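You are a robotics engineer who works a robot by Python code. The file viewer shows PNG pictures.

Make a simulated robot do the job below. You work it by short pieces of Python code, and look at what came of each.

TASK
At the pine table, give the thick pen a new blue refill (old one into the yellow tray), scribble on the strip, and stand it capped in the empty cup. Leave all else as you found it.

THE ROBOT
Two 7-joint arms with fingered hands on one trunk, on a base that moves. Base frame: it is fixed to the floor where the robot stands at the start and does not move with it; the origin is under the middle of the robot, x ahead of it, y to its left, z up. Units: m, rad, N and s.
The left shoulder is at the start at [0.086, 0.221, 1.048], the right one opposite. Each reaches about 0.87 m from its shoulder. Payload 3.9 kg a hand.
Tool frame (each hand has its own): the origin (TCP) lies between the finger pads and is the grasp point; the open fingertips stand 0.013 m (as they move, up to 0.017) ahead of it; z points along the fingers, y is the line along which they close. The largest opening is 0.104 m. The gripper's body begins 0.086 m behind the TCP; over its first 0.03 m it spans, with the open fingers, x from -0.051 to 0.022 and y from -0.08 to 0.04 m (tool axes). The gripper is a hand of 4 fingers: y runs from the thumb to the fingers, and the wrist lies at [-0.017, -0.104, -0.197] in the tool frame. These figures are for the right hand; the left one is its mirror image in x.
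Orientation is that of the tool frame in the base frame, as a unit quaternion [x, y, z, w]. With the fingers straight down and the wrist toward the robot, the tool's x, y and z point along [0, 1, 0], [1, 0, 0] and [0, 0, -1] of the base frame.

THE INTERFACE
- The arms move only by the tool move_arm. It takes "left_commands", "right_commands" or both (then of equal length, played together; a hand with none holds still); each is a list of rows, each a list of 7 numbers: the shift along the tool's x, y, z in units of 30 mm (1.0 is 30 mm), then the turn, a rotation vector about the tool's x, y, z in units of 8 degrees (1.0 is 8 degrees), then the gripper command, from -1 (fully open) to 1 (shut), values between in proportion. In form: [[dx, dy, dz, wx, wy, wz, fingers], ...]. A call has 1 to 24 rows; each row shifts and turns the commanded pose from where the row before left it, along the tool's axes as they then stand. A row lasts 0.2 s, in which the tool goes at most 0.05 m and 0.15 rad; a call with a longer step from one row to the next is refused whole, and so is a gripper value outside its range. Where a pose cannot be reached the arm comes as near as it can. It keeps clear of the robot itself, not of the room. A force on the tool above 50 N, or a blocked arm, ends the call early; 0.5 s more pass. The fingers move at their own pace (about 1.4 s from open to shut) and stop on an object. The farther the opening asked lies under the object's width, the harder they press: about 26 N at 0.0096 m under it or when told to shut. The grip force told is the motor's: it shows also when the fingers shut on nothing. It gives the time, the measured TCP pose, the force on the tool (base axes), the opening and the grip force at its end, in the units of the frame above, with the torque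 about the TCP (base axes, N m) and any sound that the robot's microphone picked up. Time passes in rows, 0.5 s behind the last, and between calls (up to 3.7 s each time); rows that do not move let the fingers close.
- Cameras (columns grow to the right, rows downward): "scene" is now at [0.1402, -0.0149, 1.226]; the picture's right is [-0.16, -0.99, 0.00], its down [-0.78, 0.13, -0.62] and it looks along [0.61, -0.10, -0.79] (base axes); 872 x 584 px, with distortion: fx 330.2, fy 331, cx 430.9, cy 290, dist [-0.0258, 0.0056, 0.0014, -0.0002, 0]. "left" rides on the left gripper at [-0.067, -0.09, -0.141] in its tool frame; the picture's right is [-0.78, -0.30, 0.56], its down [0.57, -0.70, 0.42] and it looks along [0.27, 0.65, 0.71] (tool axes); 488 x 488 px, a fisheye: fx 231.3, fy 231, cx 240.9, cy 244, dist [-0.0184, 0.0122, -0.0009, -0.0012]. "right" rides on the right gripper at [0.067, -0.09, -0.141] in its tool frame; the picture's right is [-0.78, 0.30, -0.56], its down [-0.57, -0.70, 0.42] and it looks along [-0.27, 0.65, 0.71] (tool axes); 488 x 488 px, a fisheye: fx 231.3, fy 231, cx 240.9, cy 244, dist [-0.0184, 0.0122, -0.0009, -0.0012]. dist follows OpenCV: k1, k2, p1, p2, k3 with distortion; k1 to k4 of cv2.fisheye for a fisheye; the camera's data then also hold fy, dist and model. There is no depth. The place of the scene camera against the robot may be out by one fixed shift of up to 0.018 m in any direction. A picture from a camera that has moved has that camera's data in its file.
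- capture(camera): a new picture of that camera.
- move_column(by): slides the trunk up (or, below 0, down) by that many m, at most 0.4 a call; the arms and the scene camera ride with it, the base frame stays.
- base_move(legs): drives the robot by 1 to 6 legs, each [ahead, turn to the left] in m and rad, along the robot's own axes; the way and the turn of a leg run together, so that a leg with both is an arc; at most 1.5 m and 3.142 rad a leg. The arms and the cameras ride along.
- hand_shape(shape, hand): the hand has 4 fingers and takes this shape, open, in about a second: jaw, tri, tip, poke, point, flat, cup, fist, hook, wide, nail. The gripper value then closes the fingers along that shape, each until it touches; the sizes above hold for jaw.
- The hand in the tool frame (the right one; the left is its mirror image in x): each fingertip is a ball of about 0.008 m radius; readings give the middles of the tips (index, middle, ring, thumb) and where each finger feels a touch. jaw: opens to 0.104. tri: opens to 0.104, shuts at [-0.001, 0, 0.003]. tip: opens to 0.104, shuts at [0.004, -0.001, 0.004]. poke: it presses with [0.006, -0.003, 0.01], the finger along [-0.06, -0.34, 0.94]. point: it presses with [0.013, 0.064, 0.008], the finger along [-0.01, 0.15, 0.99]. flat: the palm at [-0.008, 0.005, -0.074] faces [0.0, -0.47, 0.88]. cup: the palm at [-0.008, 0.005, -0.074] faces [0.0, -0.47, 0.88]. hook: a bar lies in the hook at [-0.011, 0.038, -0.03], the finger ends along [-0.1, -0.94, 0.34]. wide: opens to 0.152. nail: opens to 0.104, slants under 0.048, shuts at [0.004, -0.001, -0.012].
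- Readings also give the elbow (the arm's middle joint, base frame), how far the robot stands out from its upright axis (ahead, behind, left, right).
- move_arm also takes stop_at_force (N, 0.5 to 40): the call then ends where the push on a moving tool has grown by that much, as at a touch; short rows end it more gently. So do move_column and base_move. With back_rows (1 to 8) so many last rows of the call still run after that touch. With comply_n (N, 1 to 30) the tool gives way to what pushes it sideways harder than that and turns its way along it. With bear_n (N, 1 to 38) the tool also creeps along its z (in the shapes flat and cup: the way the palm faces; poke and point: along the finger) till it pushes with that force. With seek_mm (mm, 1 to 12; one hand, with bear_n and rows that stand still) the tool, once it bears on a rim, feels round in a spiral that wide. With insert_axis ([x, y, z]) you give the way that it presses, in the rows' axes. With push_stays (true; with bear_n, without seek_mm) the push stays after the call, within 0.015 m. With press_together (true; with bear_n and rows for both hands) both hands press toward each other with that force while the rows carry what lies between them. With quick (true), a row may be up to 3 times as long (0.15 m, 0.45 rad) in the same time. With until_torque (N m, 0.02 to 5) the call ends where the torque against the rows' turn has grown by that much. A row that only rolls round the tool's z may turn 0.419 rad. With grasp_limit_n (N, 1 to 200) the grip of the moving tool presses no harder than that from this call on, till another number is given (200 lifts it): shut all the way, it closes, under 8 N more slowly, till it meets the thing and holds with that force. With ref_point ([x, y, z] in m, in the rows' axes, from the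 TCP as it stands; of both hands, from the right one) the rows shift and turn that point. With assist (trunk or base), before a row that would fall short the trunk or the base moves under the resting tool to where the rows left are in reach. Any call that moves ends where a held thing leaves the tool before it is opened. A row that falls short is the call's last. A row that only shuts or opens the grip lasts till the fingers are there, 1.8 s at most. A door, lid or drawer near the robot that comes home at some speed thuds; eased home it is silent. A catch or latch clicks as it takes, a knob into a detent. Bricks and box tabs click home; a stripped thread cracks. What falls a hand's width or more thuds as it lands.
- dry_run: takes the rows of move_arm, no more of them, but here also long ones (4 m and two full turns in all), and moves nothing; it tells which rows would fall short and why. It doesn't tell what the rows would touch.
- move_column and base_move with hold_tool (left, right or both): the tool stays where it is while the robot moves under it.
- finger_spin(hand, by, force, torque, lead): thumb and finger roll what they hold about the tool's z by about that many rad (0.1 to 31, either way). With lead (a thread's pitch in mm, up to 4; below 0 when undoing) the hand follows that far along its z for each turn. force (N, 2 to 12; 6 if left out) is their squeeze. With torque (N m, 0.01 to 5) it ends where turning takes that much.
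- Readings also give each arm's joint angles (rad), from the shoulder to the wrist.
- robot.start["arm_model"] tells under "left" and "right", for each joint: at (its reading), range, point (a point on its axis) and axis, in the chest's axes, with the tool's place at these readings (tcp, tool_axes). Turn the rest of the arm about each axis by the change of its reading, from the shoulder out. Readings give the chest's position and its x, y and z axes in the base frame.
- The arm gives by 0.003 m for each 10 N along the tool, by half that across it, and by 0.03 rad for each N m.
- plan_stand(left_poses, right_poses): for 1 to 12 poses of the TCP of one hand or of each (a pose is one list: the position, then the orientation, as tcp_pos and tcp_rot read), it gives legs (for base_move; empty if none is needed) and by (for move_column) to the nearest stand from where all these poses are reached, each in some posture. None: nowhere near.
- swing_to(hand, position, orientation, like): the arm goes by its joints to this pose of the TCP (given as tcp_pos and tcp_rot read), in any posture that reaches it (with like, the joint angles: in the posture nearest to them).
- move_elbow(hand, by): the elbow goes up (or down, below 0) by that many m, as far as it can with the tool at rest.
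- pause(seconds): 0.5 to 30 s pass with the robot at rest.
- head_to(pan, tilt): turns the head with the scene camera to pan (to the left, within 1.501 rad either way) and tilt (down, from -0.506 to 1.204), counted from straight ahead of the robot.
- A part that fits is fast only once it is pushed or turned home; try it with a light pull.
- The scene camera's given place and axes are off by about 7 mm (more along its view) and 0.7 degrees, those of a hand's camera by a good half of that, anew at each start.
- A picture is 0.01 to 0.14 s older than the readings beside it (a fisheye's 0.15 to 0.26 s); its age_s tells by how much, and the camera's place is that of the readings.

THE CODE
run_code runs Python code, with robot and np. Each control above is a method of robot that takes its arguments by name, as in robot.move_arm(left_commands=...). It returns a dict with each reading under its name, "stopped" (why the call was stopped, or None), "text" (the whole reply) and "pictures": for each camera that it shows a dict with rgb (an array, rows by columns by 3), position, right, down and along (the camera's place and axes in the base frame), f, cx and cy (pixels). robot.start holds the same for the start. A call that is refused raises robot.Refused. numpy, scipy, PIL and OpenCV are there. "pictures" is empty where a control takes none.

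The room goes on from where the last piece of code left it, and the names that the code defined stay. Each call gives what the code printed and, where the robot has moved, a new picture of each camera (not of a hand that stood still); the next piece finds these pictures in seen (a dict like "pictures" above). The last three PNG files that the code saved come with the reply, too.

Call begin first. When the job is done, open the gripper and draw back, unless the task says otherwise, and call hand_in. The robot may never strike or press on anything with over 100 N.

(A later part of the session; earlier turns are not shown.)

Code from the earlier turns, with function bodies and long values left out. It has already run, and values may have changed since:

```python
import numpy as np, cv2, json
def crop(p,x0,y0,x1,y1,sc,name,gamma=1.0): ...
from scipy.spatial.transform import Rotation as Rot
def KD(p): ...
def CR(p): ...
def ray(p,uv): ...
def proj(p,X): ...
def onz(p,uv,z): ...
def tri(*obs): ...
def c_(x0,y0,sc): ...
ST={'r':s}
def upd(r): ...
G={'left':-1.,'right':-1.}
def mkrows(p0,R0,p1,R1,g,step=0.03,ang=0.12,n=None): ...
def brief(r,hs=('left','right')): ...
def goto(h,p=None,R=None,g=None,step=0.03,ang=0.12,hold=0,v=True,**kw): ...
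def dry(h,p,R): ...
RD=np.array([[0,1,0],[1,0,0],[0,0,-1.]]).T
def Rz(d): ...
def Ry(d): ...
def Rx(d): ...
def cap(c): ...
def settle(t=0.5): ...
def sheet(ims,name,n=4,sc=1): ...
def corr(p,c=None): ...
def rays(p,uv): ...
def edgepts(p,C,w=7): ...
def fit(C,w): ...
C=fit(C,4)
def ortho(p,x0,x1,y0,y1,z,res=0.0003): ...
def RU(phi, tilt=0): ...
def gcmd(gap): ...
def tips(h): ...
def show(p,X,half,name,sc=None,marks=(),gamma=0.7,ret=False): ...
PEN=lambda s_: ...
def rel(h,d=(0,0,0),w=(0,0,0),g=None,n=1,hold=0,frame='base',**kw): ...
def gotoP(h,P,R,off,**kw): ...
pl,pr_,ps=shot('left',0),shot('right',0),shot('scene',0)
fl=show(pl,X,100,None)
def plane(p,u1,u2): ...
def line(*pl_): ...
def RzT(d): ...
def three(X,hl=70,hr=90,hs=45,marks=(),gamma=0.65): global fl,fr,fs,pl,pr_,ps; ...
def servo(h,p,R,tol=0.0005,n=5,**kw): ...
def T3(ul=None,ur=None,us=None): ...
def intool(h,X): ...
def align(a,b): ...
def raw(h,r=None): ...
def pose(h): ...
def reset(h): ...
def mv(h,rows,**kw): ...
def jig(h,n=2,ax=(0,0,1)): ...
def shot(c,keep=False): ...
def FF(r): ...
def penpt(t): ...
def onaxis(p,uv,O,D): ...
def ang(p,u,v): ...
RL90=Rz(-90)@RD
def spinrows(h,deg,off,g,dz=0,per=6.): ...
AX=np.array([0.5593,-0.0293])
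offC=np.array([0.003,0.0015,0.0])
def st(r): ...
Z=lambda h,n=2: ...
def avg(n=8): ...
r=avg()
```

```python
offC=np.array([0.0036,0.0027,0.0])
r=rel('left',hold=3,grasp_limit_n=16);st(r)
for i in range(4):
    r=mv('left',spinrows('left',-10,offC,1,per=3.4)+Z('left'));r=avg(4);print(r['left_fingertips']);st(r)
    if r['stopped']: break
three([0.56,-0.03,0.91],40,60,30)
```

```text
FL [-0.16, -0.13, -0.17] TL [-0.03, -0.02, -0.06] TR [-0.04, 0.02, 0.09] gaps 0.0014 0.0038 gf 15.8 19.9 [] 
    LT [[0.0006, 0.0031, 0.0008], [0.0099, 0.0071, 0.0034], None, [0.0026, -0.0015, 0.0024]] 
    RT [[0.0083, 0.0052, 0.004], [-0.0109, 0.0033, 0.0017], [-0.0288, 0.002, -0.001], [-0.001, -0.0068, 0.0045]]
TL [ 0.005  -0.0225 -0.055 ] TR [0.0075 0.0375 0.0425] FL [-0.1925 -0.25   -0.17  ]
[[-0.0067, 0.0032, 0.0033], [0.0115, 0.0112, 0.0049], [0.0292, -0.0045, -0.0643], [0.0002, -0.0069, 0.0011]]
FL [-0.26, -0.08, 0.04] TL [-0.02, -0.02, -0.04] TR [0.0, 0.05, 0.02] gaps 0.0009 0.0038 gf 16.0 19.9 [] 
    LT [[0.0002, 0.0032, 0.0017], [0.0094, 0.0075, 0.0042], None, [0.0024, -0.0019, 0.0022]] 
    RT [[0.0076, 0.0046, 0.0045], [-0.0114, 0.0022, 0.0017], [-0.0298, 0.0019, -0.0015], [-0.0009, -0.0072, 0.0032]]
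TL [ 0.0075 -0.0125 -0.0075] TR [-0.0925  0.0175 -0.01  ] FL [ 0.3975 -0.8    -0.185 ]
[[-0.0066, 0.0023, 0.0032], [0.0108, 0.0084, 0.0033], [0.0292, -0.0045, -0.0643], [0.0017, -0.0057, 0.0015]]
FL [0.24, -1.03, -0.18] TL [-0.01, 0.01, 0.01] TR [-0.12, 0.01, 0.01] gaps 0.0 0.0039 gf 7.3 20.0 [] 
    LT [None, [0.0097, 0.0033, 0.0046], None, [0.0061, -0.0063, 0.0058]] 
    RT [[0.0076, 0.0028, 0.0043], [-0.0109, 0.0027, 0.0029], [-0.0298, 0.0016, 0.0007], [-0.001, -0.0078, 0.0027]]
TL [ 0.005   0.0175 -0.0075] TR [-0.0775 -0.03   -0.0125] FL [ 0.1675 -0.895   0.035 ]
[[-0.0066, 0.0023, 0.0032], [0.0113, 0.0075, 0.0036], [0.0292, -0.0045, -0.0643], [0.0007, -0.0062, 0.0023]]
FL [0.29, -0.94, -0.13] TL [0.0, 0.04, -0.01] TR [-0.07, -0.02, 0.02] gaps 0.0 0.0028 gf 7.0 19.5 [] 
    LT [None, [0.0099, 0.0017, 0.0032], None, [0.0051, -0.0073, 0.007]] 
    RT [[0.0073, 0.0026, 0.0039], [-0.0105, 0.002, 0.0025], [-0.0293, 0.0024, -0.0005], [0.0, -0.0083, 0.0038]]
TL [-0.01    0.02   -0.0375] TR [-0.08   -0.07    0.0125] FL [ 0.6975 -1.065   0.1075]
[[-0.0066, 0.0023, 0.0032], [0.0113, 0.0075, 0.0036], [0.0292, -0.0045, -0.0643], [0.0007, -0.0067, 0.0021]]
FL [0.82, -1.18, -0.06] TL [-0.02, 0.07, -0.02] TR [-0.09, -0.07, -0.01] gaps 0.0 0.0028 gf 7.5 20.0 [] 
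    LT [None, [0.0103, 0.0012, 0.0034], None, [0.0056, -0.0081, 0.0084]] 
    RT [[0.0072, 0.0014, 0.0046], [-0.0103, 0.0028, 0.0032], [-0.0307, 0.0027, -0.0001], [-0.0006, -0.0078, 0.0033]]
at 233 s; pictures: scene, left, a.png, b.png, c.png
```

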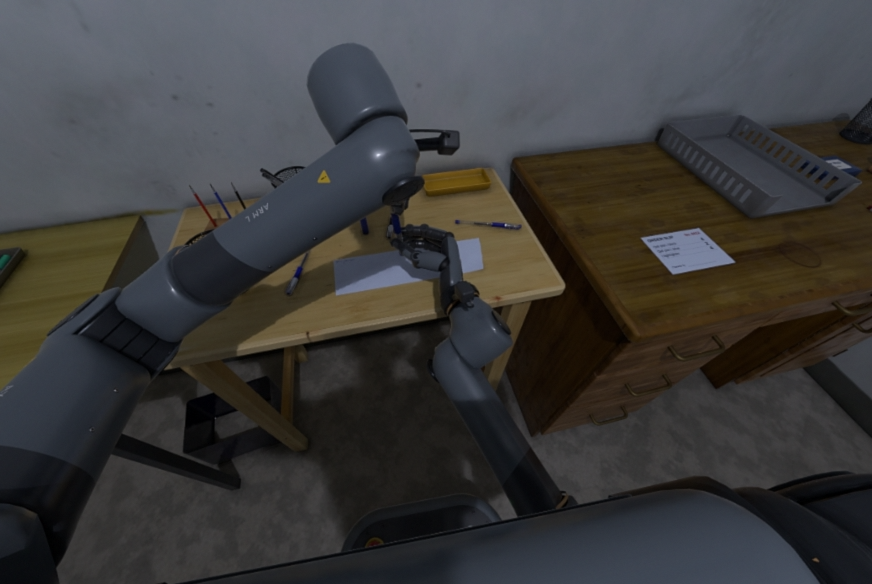

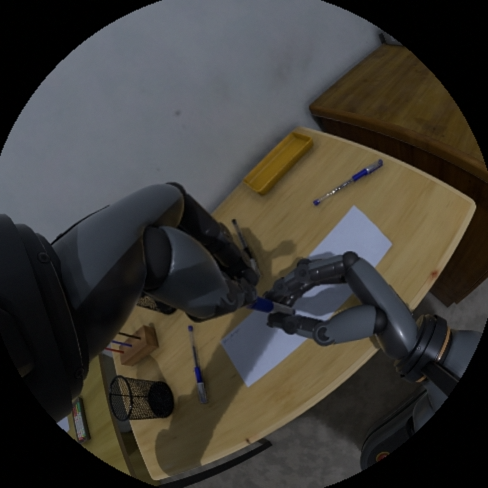

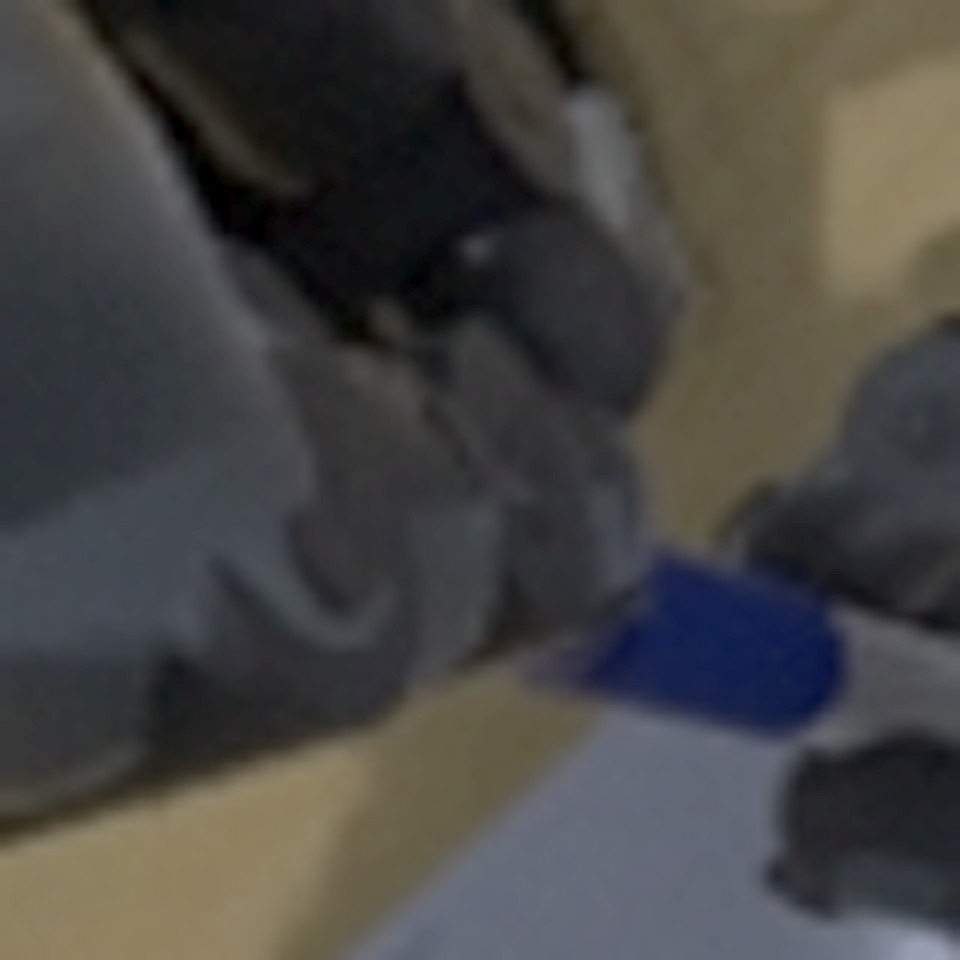

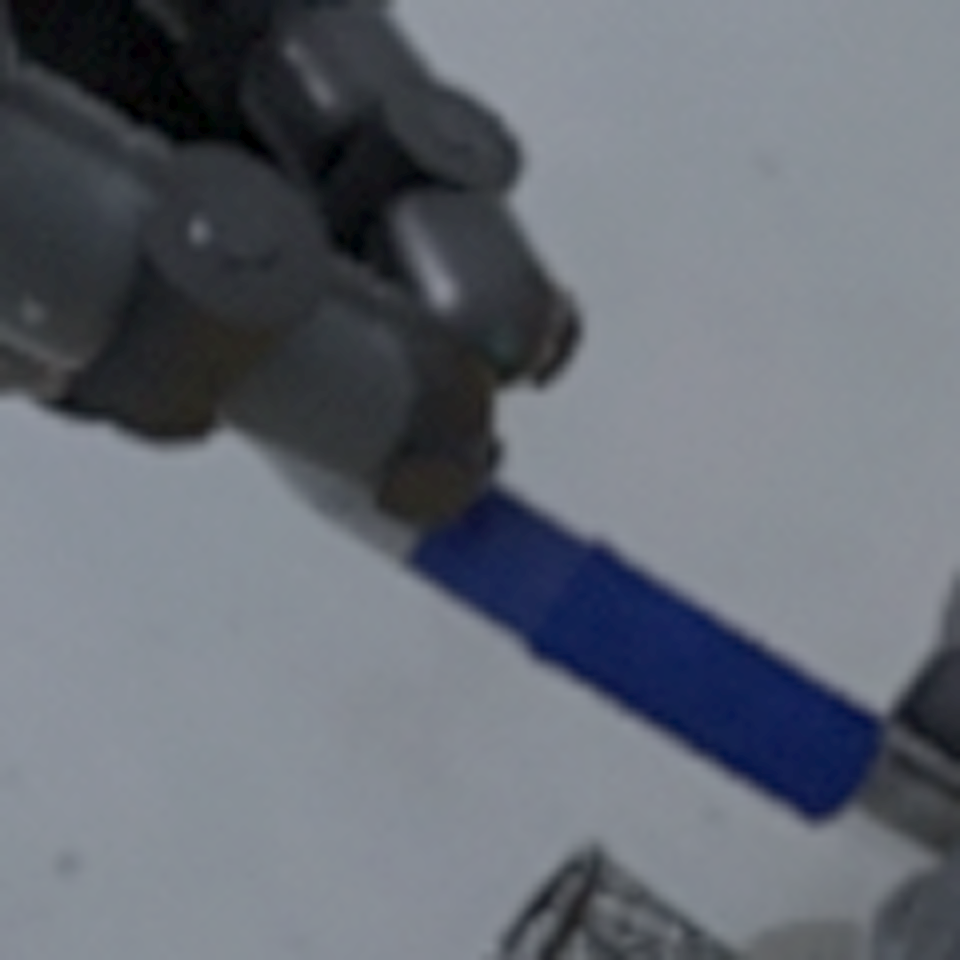

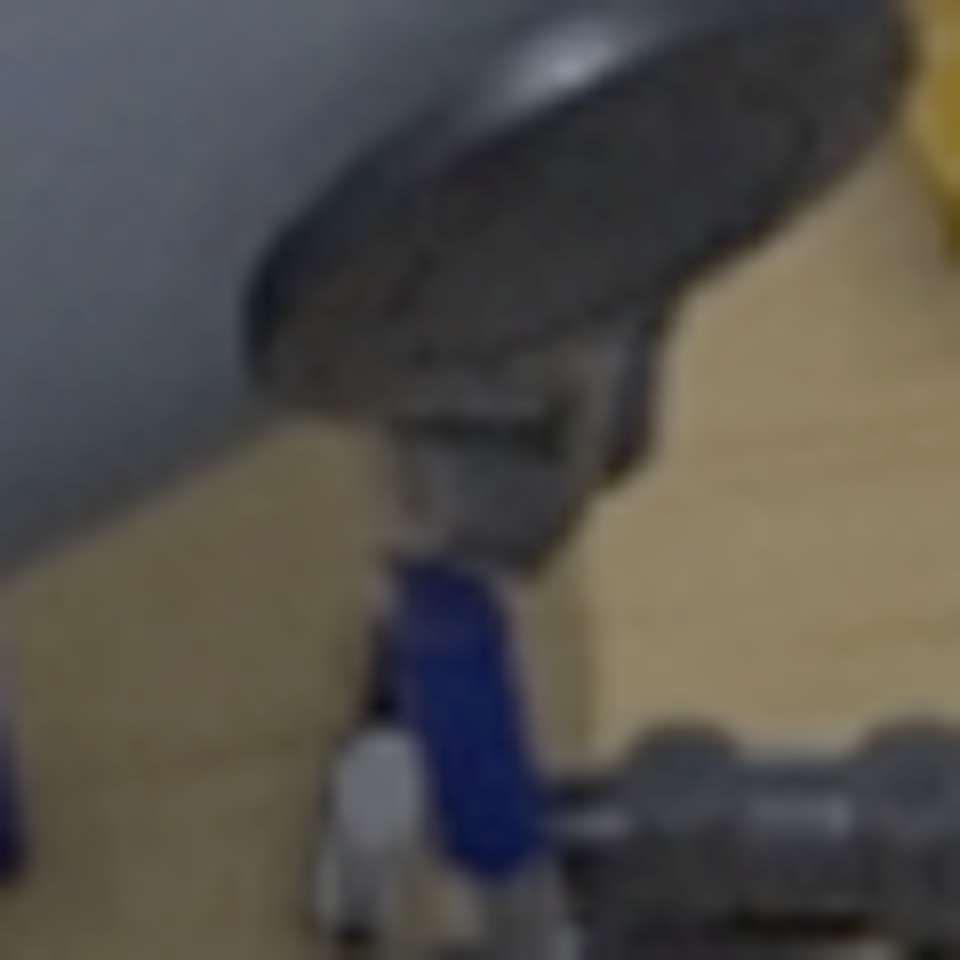

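```python
rows=[[0,0,0,0,0,0,gcmd(g)] for g in (0.006,0.012,0.02,0.03,0.036,0.036)]
r=mv('left',rows,grasp_limit_n=200);st(r)
r=rel('left',(0,0,0.05),n=7)
r=goto('left',[0.565,-0.03,0.975],RL90,step=0.02,hold=2,v=False)
r=upd(robot.hand_shape(shape='tip',hand='left'));G['left']=-1
for g in (0.03,0.024,0.018,0.012):
    r=rel('left',g=gcmd(g),hold=3);r=settle();print(g,r['left_finger_gap'],r['left_fingertips'][0],r['left_fingertips'][3])
r=rel('left',g=gcmd(0.03),hold=2);jig('left');st(r)
three([0.56,-0.03,0.91],40,60,30)
```

```text
FL [0.34, -0.32, -0.19] TL [0.0, -0.01, -0.03] TR [-0.04, 0.01, 0.02] gaps 0.0358 0.0032 gf 0.0 20.2 [] 
    LT None 
    RT [[0.0074, 0.0046, 0.0037], [-0.0112, 0.0031, 0.003], [-0.0304, 0.003, 0.0004], [0.0004, -0.0059, 0.003]]
0.03 0.0281 [-0.0087, 0.021, 0.0037] [0.0, -0.0243, 0.0033]
0.024 0.0256 [-0.0087, 0.0195, 0.0036] [0.0005, -0.0203, 0.0026]
0.018 0.0176 [-0.0081, 0.0161, 0.0035] [0.0001, -0.0171, 0.0033]
0.012 0.0139 [-0.0077, 0.0138, 0.004] [0.0, -0.0145, 0.0026]
FL [0.19, 0.05, -0.14] TL [0.0, 0.02, 0.03] TR [-0.02, 0.0, -0.03] gaps 0.0315 0.0035 gf 0.0 20.1 [] 
    LT None 
    RT [[0.008, 0.0037, 0.0041], [-0.0108, 0.0036, 0.0026], [-0.0293, 0.0014, 0.0005], [-0.0017, -0.0072, 0.0035]]
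at 253 s; pictures: scene, left, a.png, b.png, c.png
```

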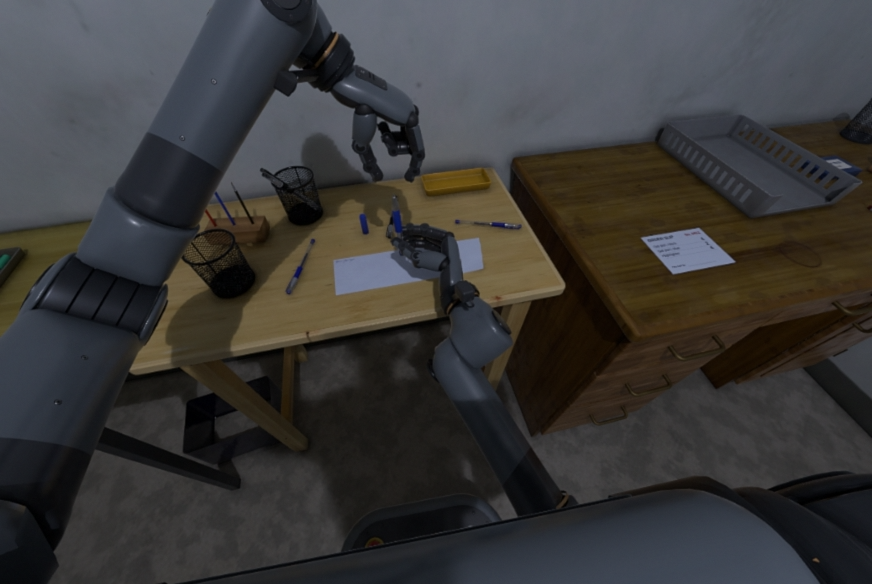

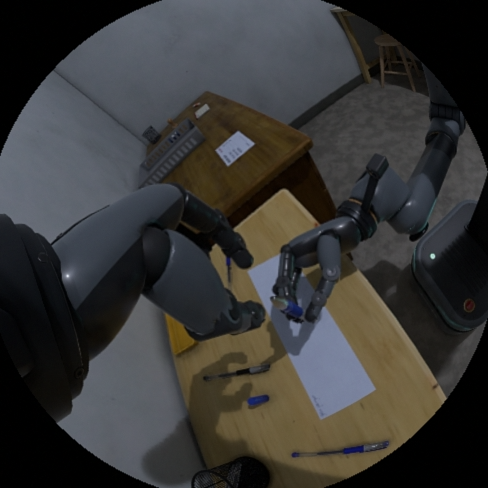

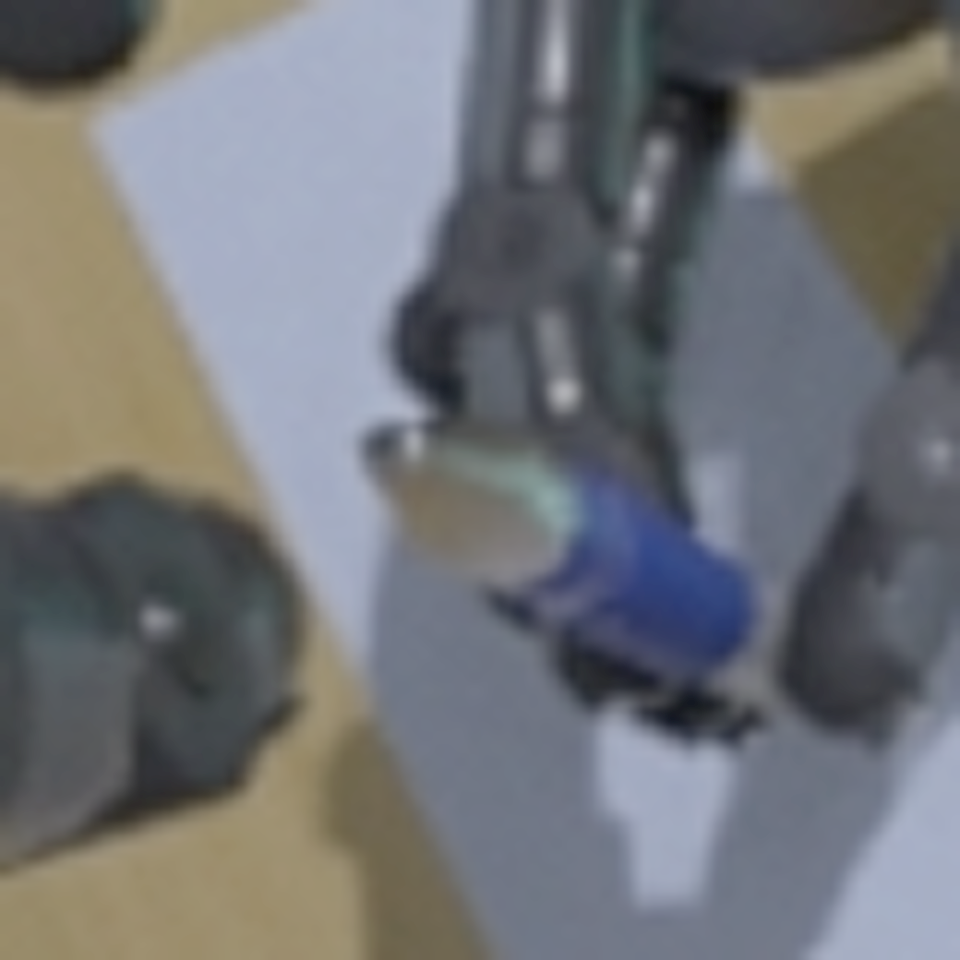

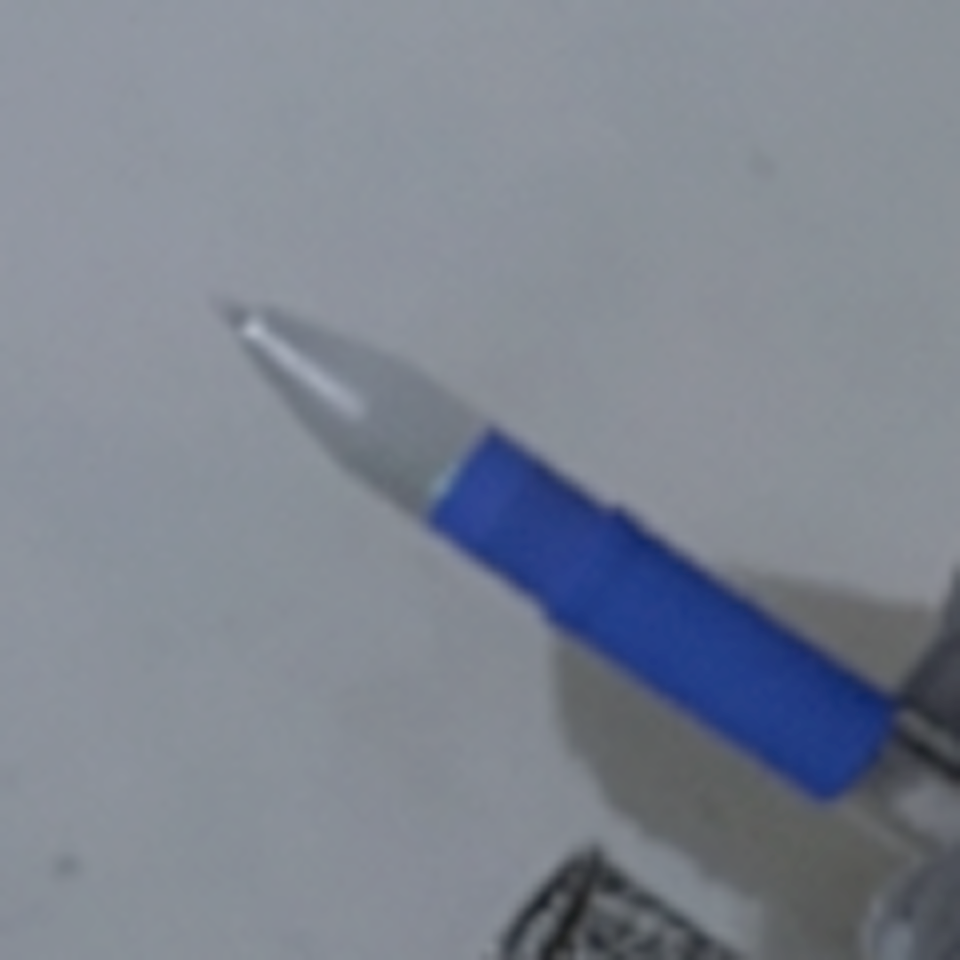

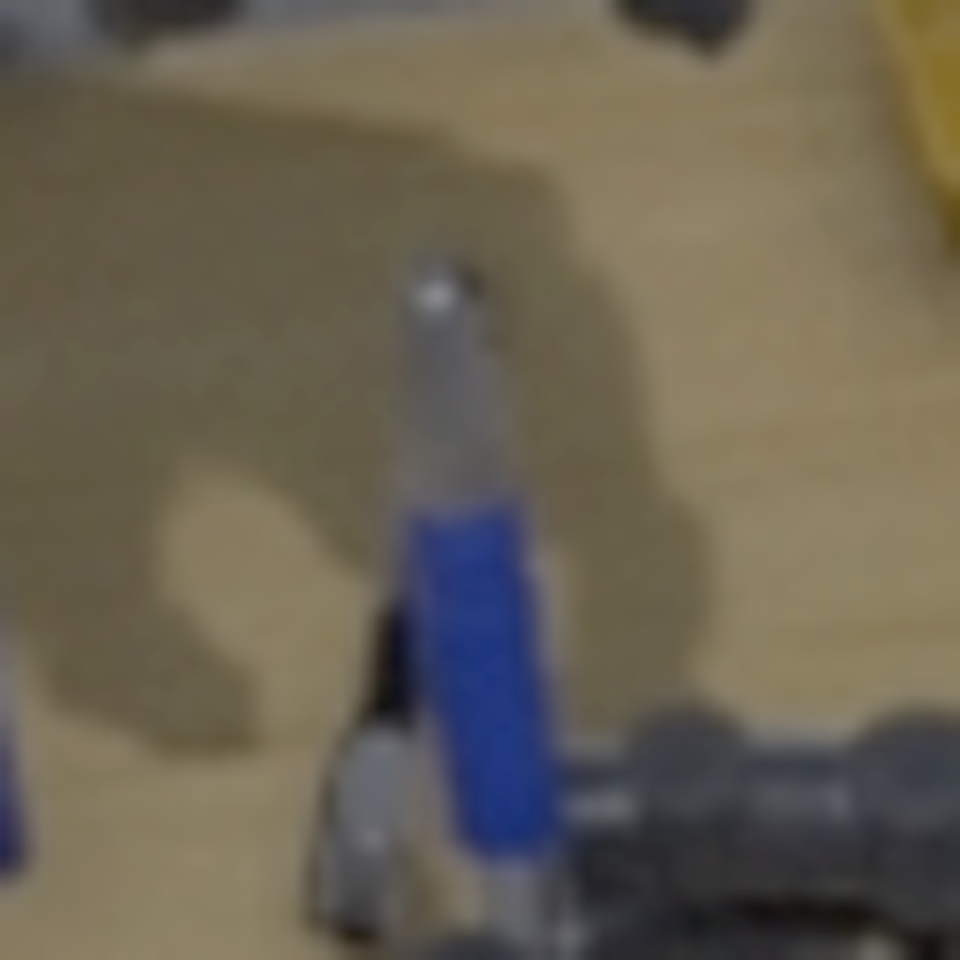

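```python
print(raw('left'),pose('left'))
print(np.degrees(Rot.from_matrix(raw('left')[1]@pose('left')[1].T).as_rotvec()))
praw=dict(robot.capture(camera='left')['pictures']['left']);praw['cam']='left'
for nm,p in (('filt',pl),('raw',praw)):
    e=edgepts(p,C,6);q=corr(p);dw=rays(p,e[:,1:])@CR(q).T;ei=e[:,0].astype(int)
    n=np.cross(C[ei]-q['position'],C[(ei+1)%4]-q['position']);n/=np.linalg.norm(n,axis=1)[:,None];rs=(n*dw).sum(1)*231
    print(nm,[(k,int((ei==k).sum()),round(float(np.median(rs[ei==k])),2)) for k in range(4) if (ei==k).any()])
print(ST['r']['robot x, y, heading'],ST['r']['chest position'],ST['r']['chest axes'],ST['r']['left_joint angles'])
```

```text
(array([ 0.5645, -0.0311,  0.9744]), array([[ 1.   ,  0.002,  0.   ],
       [ 0.002, -1.   , -0.006],
       [-0.   ,  0.006, -1.   ]])) (array([ 0.5645, -0.0303,  0.9748]), array([[ 1.    ,  0.002 ,  0.0004],
       [ 0.002 , -1.    , -0.0058],
       [ 0.0004,  0.0058, -1.    ]]))
[-0.0117  0.0214  0.0016]
filt [(0, 14, 1.52), (1, 19, 0.83), (2, 9, -0.67), (3, 26, -0.58)]
raw [(0, 14, 0.96), (1, 19, 0.96), (2, 9, -0.37), (3, 26, -0.72)]
[-0.002, -0.0023, -0.002] [0.0005, -0.0002, 1.0407] [[1.0, 0.0, -0.0002], [0.0, 1.0, 0.0], [0.0002, 0.0, 1.0]] [1.178, 0.478, -0.489, 1.599, 1.496, -1.651, -0.401]
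at 253 s; pictures: none, as the robot has not moved
```

```python
ct=T3((388,452),(242,322));cb=T3((520,526),(460,475));ge=T3((697,615),(858,755));print(ct,cb,ge)
print('left-only',onz(corr(pl),fl(388,452),0.9378),onz(corr(pl),fl(520,526),0.912))
offP=np.array([-0.0036,-0.001,0.0])
AX=np.array([0.5592,-0.0287])
RL70=Rz(-70)@RD
r=gotoP('left',[*AX,0.96],RL70,offP,step=0.01,hold=1,g=gcmd(0.022),v=False)
r=gotoP('left',[*AX,0.9216],RL70,offP,step=0.006,hold=2,stop_at_force=3);r=settle();print(r['left_fingertips'])
three([0.56,-0.03,0.915],40,50,25,marks=[pose('left')[0]+pose('left')[1]@(offP+[0,0,z]) for z in (0.01,-0.0157)])
```

```text
(array([ 0.5585, -0.0268,  0.9362]), array([1.9, 1.9])) (array([ 0.5593, -0.0275,  0.911 ]), array([2.2, 2.2])) (array([ 0.5602, -0.0289,  0.8654]), array([1.7, 1.7]))
left-only [ 0.5572 -0.0239  0.9378] [ 0.558  -0.0248  0.912 ]
left p [ 0.5622 -0.0288  0.9221] q [0.985, 0.174, -0.001, -0.002] F [-0.9, -0.7, -0.4] T [-0.01, -0.01, -0.04] gap 0.0216 gf 0.2
  > left_mean force: [-0.1, -0.18, -0.21]
  > right_mean force: [0.18, 0.05, 0.04]
  > right_touch: [[0.0077, 0.0051, 0.0044], [-0.0112, 0.0031, 0.0031], [-0.0304, 0.0023, -0.0002], [-0.0015, -0.007, 0.0031]]
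  > left joints allow a turn about the tool's z of: [1.745, -3.316]
   err mm [-0.2246 -0.1213  0.1549] deg 0.08
[[-0.0076, 0.0177, 0.0045], [0.0116, -0.004, -0.0456], [0.0298, -0.0074, -0.0536], [-0.0005, -0.0196, 0.0034]]
at 257 s; pictures: scene, left, a.png, b.png, c.png
```

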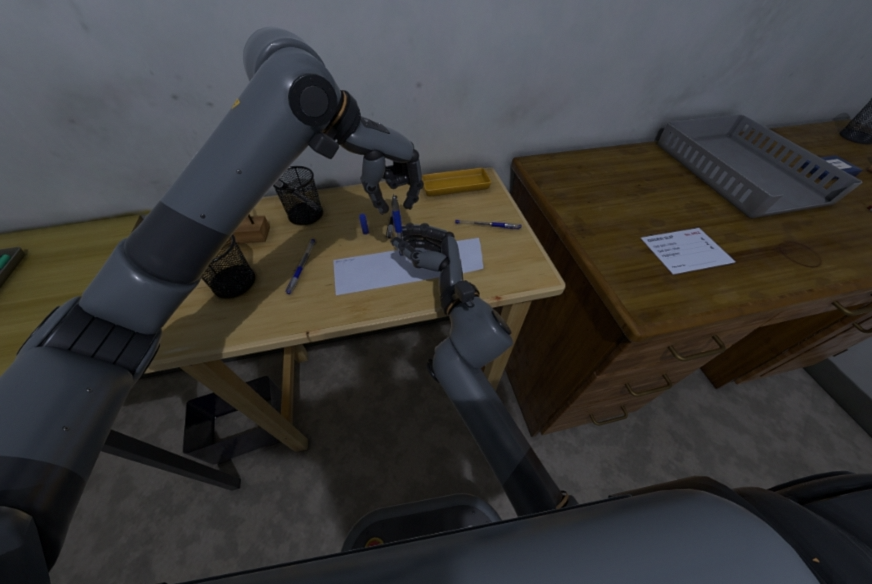

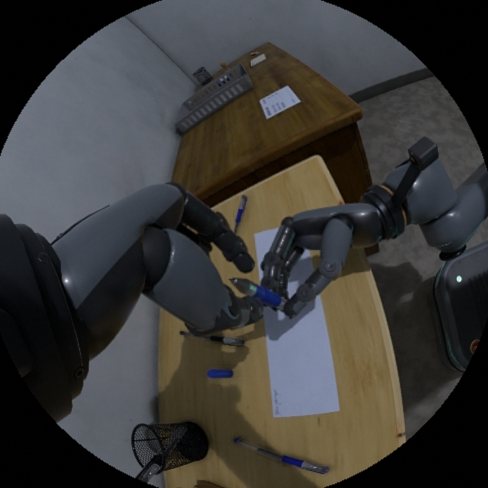

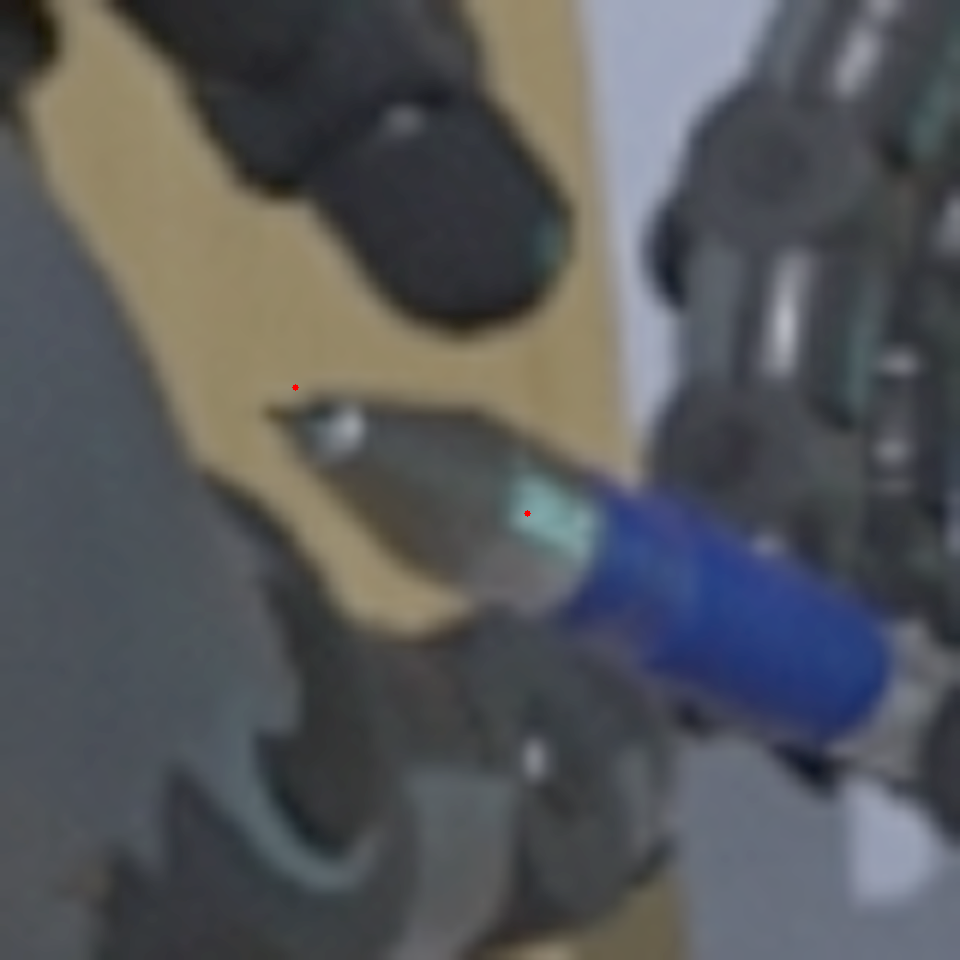

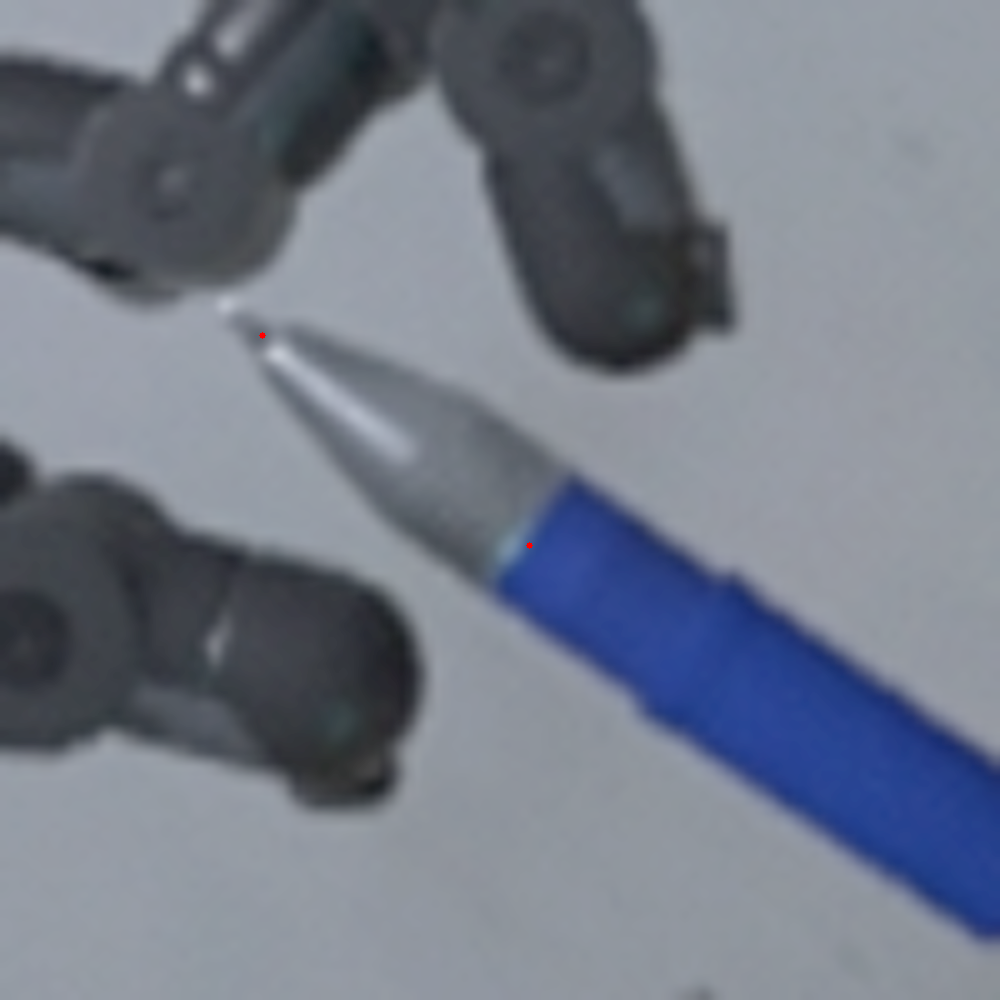

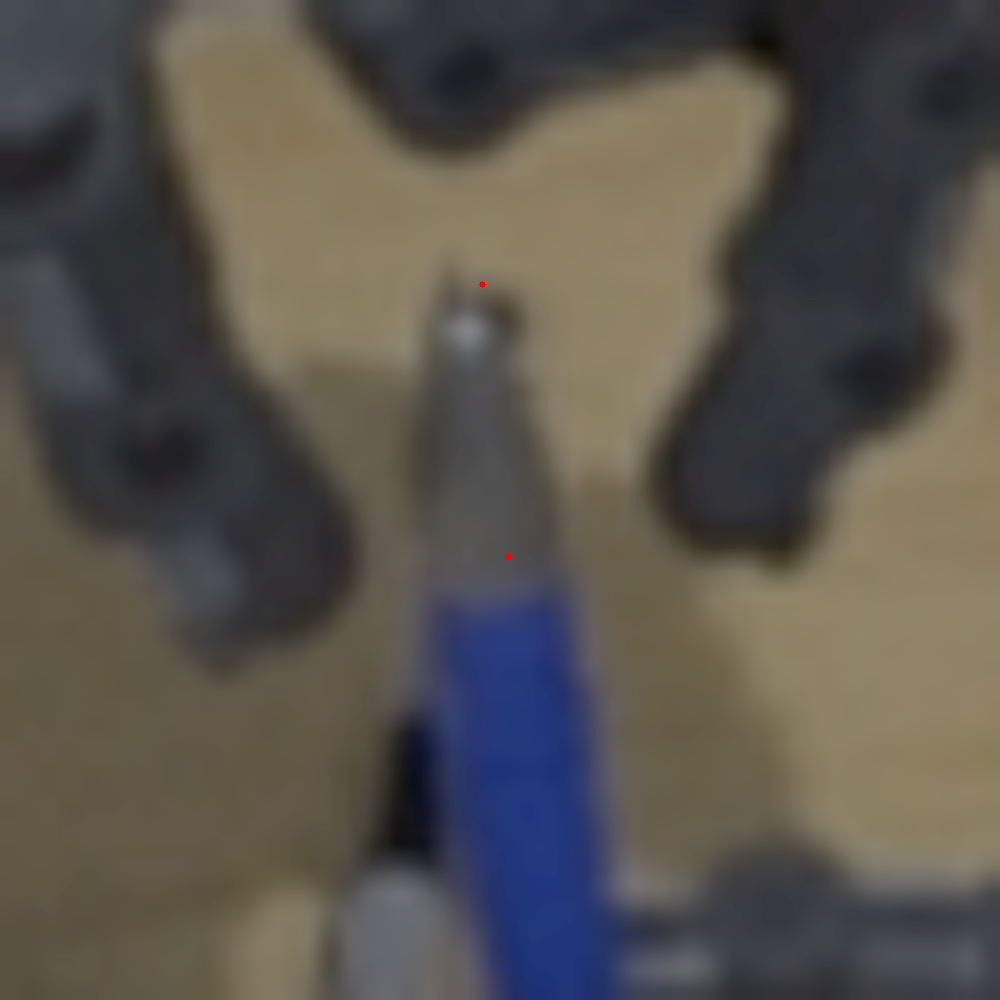

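```python
ix=T3((468,232),(622,285),(735,480));th=T3((567,705),(332,665),(275,560));cb=T3((545,538),(535,528),(497,565));ct=T3((318,425),(268,342),(465,322))
print(ix,th,cb,ct)
for n,x in (('ix',ix),('th',th),('cb',cb),('ct',ct)): print(n,intool('left',x[0])*1000)
ix=T3((468,232),(622,285));th=T3((567,705),(332,665));cb=T3((545,538),(535,528));ct=T3((318,425),(268,342))
for n,x in (('ix',ix),('th',th),('cb',cb),('ct',ct)): print(n,intool('left',x[0])*1000,x[1])
```

```text
(array([ 0.5597, -0.048 ,  0.9168]), array([0.3, 1. , 0.7])) (array([ 0.5533, -0.0122,  0.9182]), array([0.8, 1.3, 1.8])) (array([ 0.5589, -0.0284,  0.9112]), array([1.4, 1.9, 0.5])) (array([ 0.5584, -0.0277,  0.9358]), array([0.7, 1.5, 1.1]))
ix [-9.4716 17.241   4.889 ]
th [ -3.266  -18.5448   3.5325]
cb [-3.4943 -1.4344 10.5207]
ct [ -3.7324  -2.2936 -14.002 ]
ix [-9.3795 17.5791  4.7386] [0.6 0.6]
th [ -3.8087 -17.5463   3.6272] [0.5 0.5]
cb [-3.5686 -1.1563 10.4849] [1.7 1.7]
ct [ -3.3321  -2.0159 -14.4595] [1. 1.]
at 257 s; pictures: none, as the robot has not moved
```

```python
def touchavg(h,n=8):
    T=[];P=[];F=[]
    for i in range(n):
        r=settle();t=r.get(h+'_touch') or [None]*4;T.append([x if x is not None else [np.nan]*3 for x in t]);P.append(r[h+'_fingertips']);F.append(r[h+'_mean force'])
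    T=np.array(T,float);m=np.isfinite(T[:,:,0]).sum(0);T=np.nansum(T,0)/np.maximum(m,1)[:,None];P=np.mean(P,0)
    print('touch',m,(T*1000).round(1).tolist(),'\ntips',(P*1000).round(1).tolist(),'F',np.mean(F,0).round(2),'gap',r[h+'_finger_gap'],r[h+'_grip_force']);return T,P
r=rel('left',(0.0012,-0.0005,0),frame='tool',hold=1)
r=rel('left',g=gcmd(0.014),hold=1)
r=rel('left',g=1,hold=7,grasp_limit_n=3)
T,P=touchavg('left')
three([0.56,-0.03,0.915],40,50,25)
```

```text
touch [8 0 0 8] [[-5.2, 4.9, 4.1], [0.0, 0.0, 0.0], [0.0, 0.0, 0.0], [-2.2, -6.0, 2.0]] 
tips [[-8.4, 11.1, 4.2], [10.7, -3.5, -52.0], [30.2, -5.8, -59.7], [0.6, -13.0, 2.9]] F [0.04 0.1  0.68] gap 0.0121 2.5
at 264 s; pictures: scene, left, a.png, b.png, c.png
```

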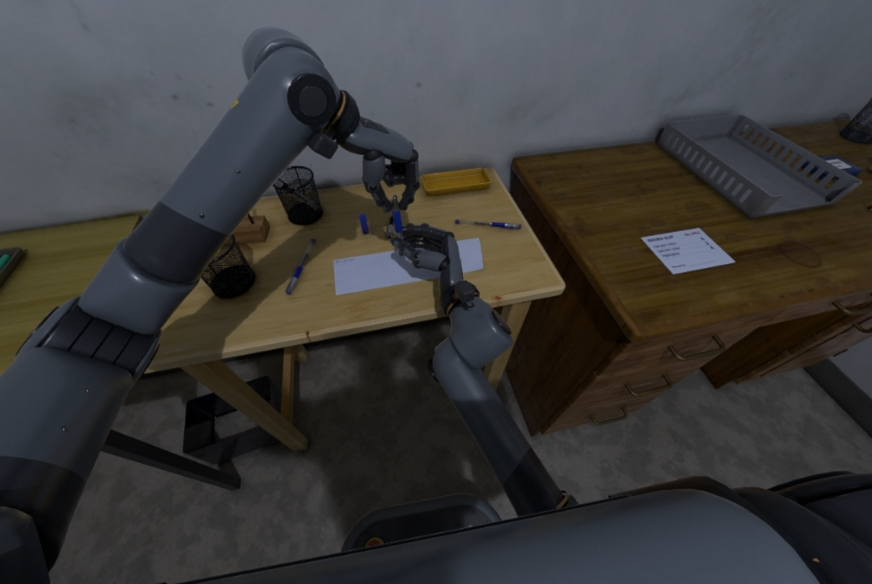

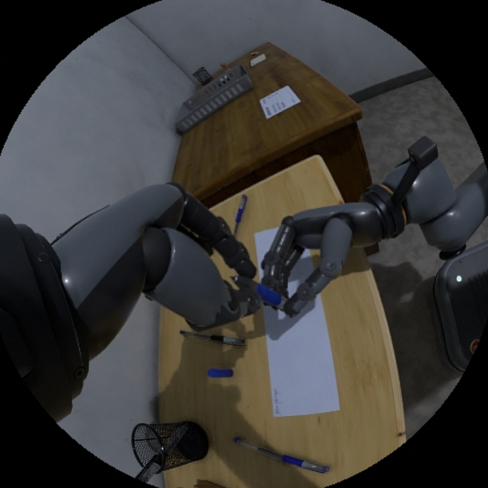

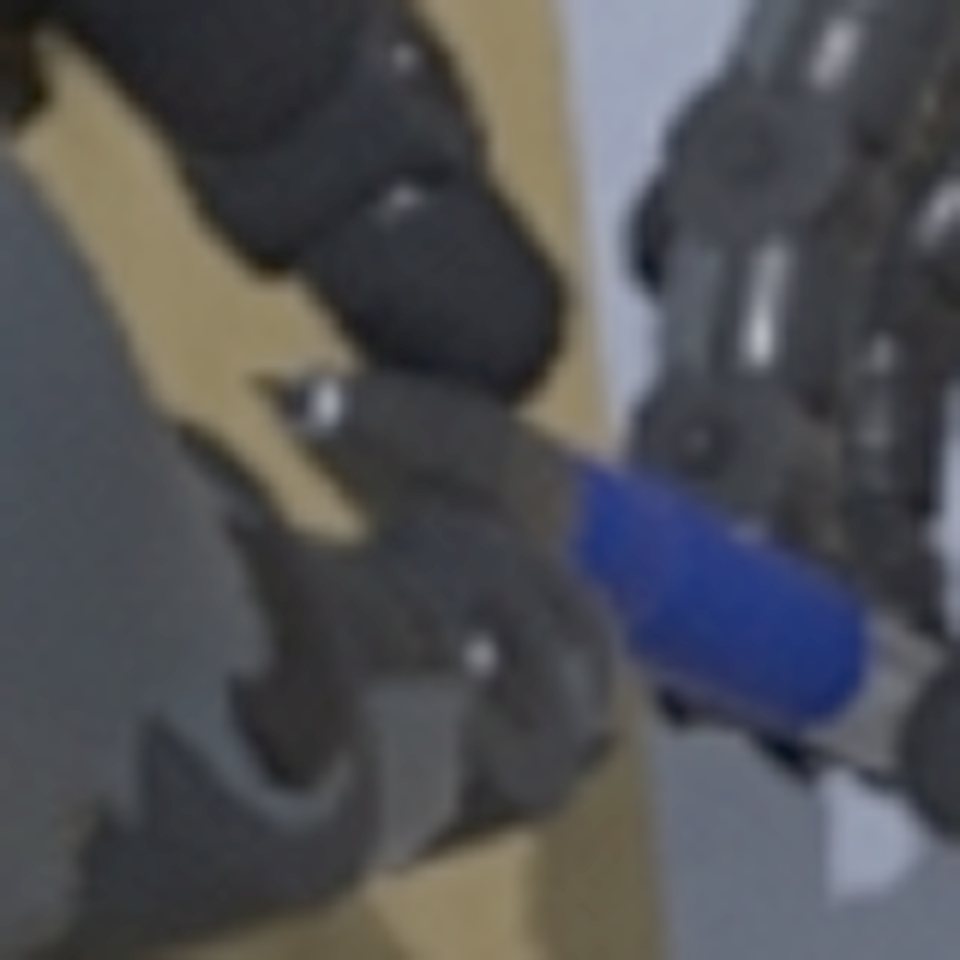

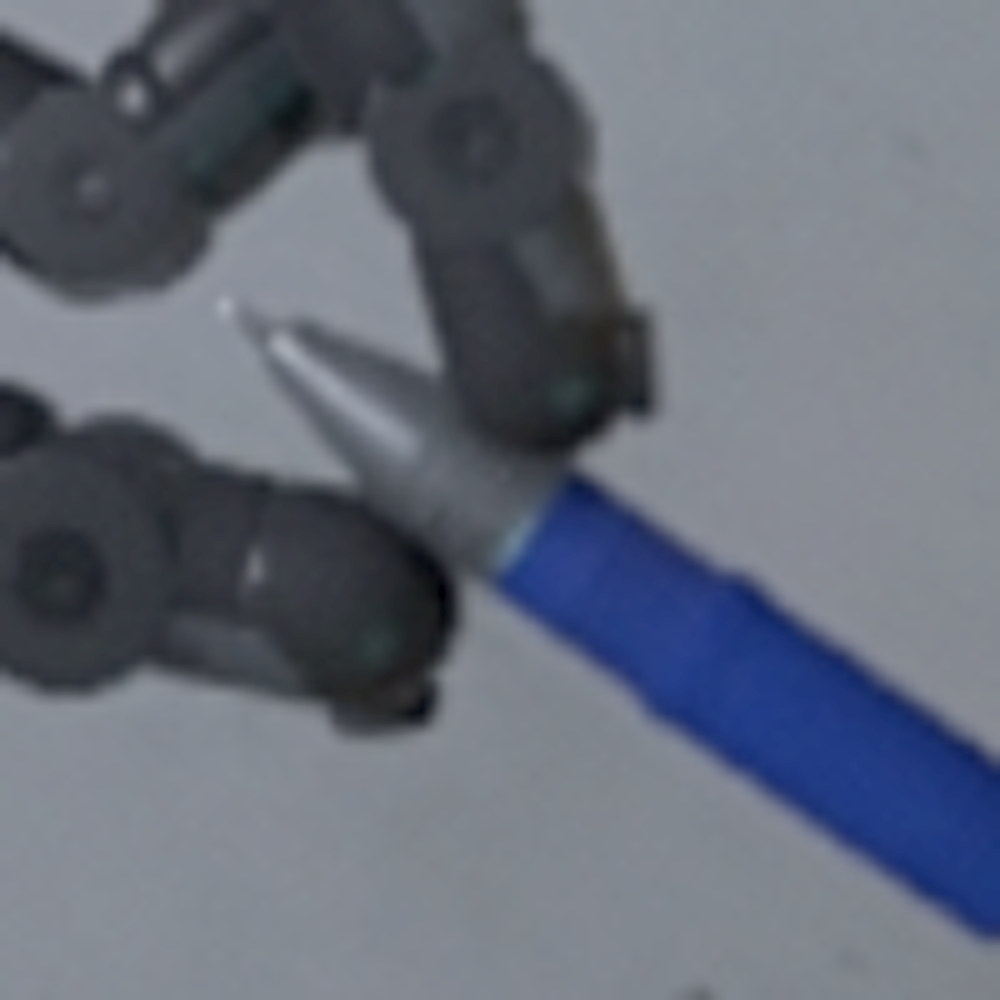

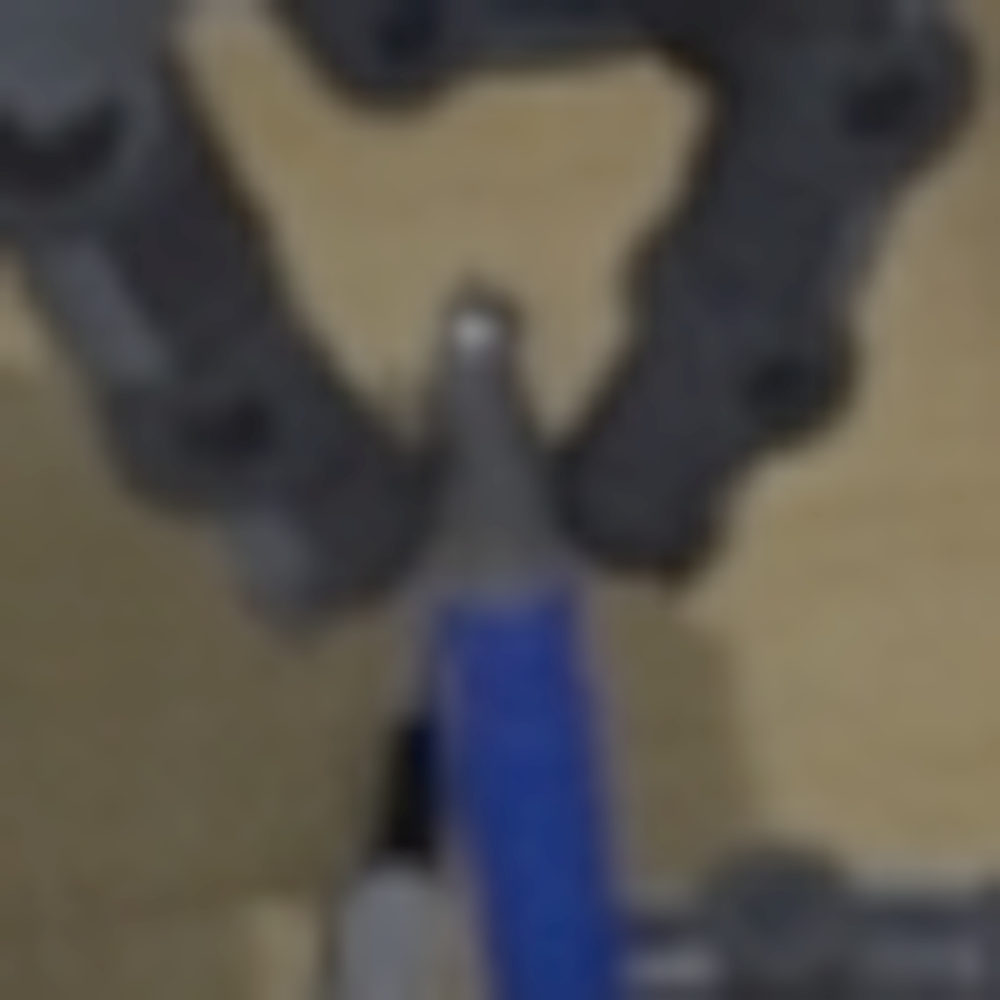

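```python
SPIN0=pose('left')
r=rel('left',hold=1,grasp_limit_n=12)
r=upd(robot.finger_spin(hand='left',by=-3.0,force=10,lead=-1.0));reset('left')
print(r['text'])
three([0.56,-0.03,0.915],40,50,25)
```

```text
time: 278.3
left_tcp_pos: [0.5635, -0.0271, 0.923]
left_tcp_rot: [0.796, 0.605, 0.001, 0.0]
left_contact_force: [-0.6, 0.2, -0.1]
left_mean force: [-1.18, 0.02, 0.04]
left_torque: [-0.01, 0.02, 0.0]
left_finger_gap: 0.0
left_grip_force: 10.1
left_shape: tip
left_fingertips: [[-0.0068, 0.0013, 0.0034], [0.011, -0.0015, -0.0567], [0.0302, -0.0044, -0.0638], [0.0026, -0.0053, 0.0021]]
left_joint angles: [1.456, 0.859, -1.211, 2.026, 1.038, -1.354, 1.255]
left_elbow: [0.3512, 0.3456, 1.0731]
right_tcp_pos: [0.5606, -0.0322, 0.8487]
right_tcp_rot: [0.601, 0.338, 0.653, -0.312]
right_contact_force: [0.6, -0.1, 0.2]
right_mean force: [0.89, -0.01, 0.02]
right_torque: [0.0, 0.08, -0.02]
right_finger_gap: 0.0036
right_grip_force: 20.3
right_shape: jaw
right_fingertips: [[0.007, 0.0096, 0.0051], [-0.0104, 0.0095, 0.0035], [-0.0306, 0.0067, 0.0004], [-0.0004, -0.0124, 0.0033]]
right_touch: [[0.008, 0.0053, 0.0052], [-0.0102, 0.0032, 0.0015], [-0.0291, 0.0011, -0.0021], [0.0002, -0.0065, 0.0024]]
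right_joint angles: [-0.208, 0.01, -0.457, 1.925, -0.717, -0.11, 2.183]
right_elbow: [0.0361, -0.2157, 0.752]
trunk travel left (down, up): [-0.493, 0.447]
robot x, y, heading: [-0.002, -0.0023, -0.002]
stands out: [0.612, 0.235, 0.406, 0.284]
chest position: [0.0005, -0.0002, 1.0407]
chest axes: [[1.0, 0.0, -0.0002], [0.0, 1.0, 0.0], [0.0002, 0.0, 1.0]]
head pan, tilt: [-0.164, 0.906]
fingers rolled: -1.972
strokes: 2
stopped: the grip shut on nothing
at 278 s; pictures: scene, left, a.png, b.png, c.png
```

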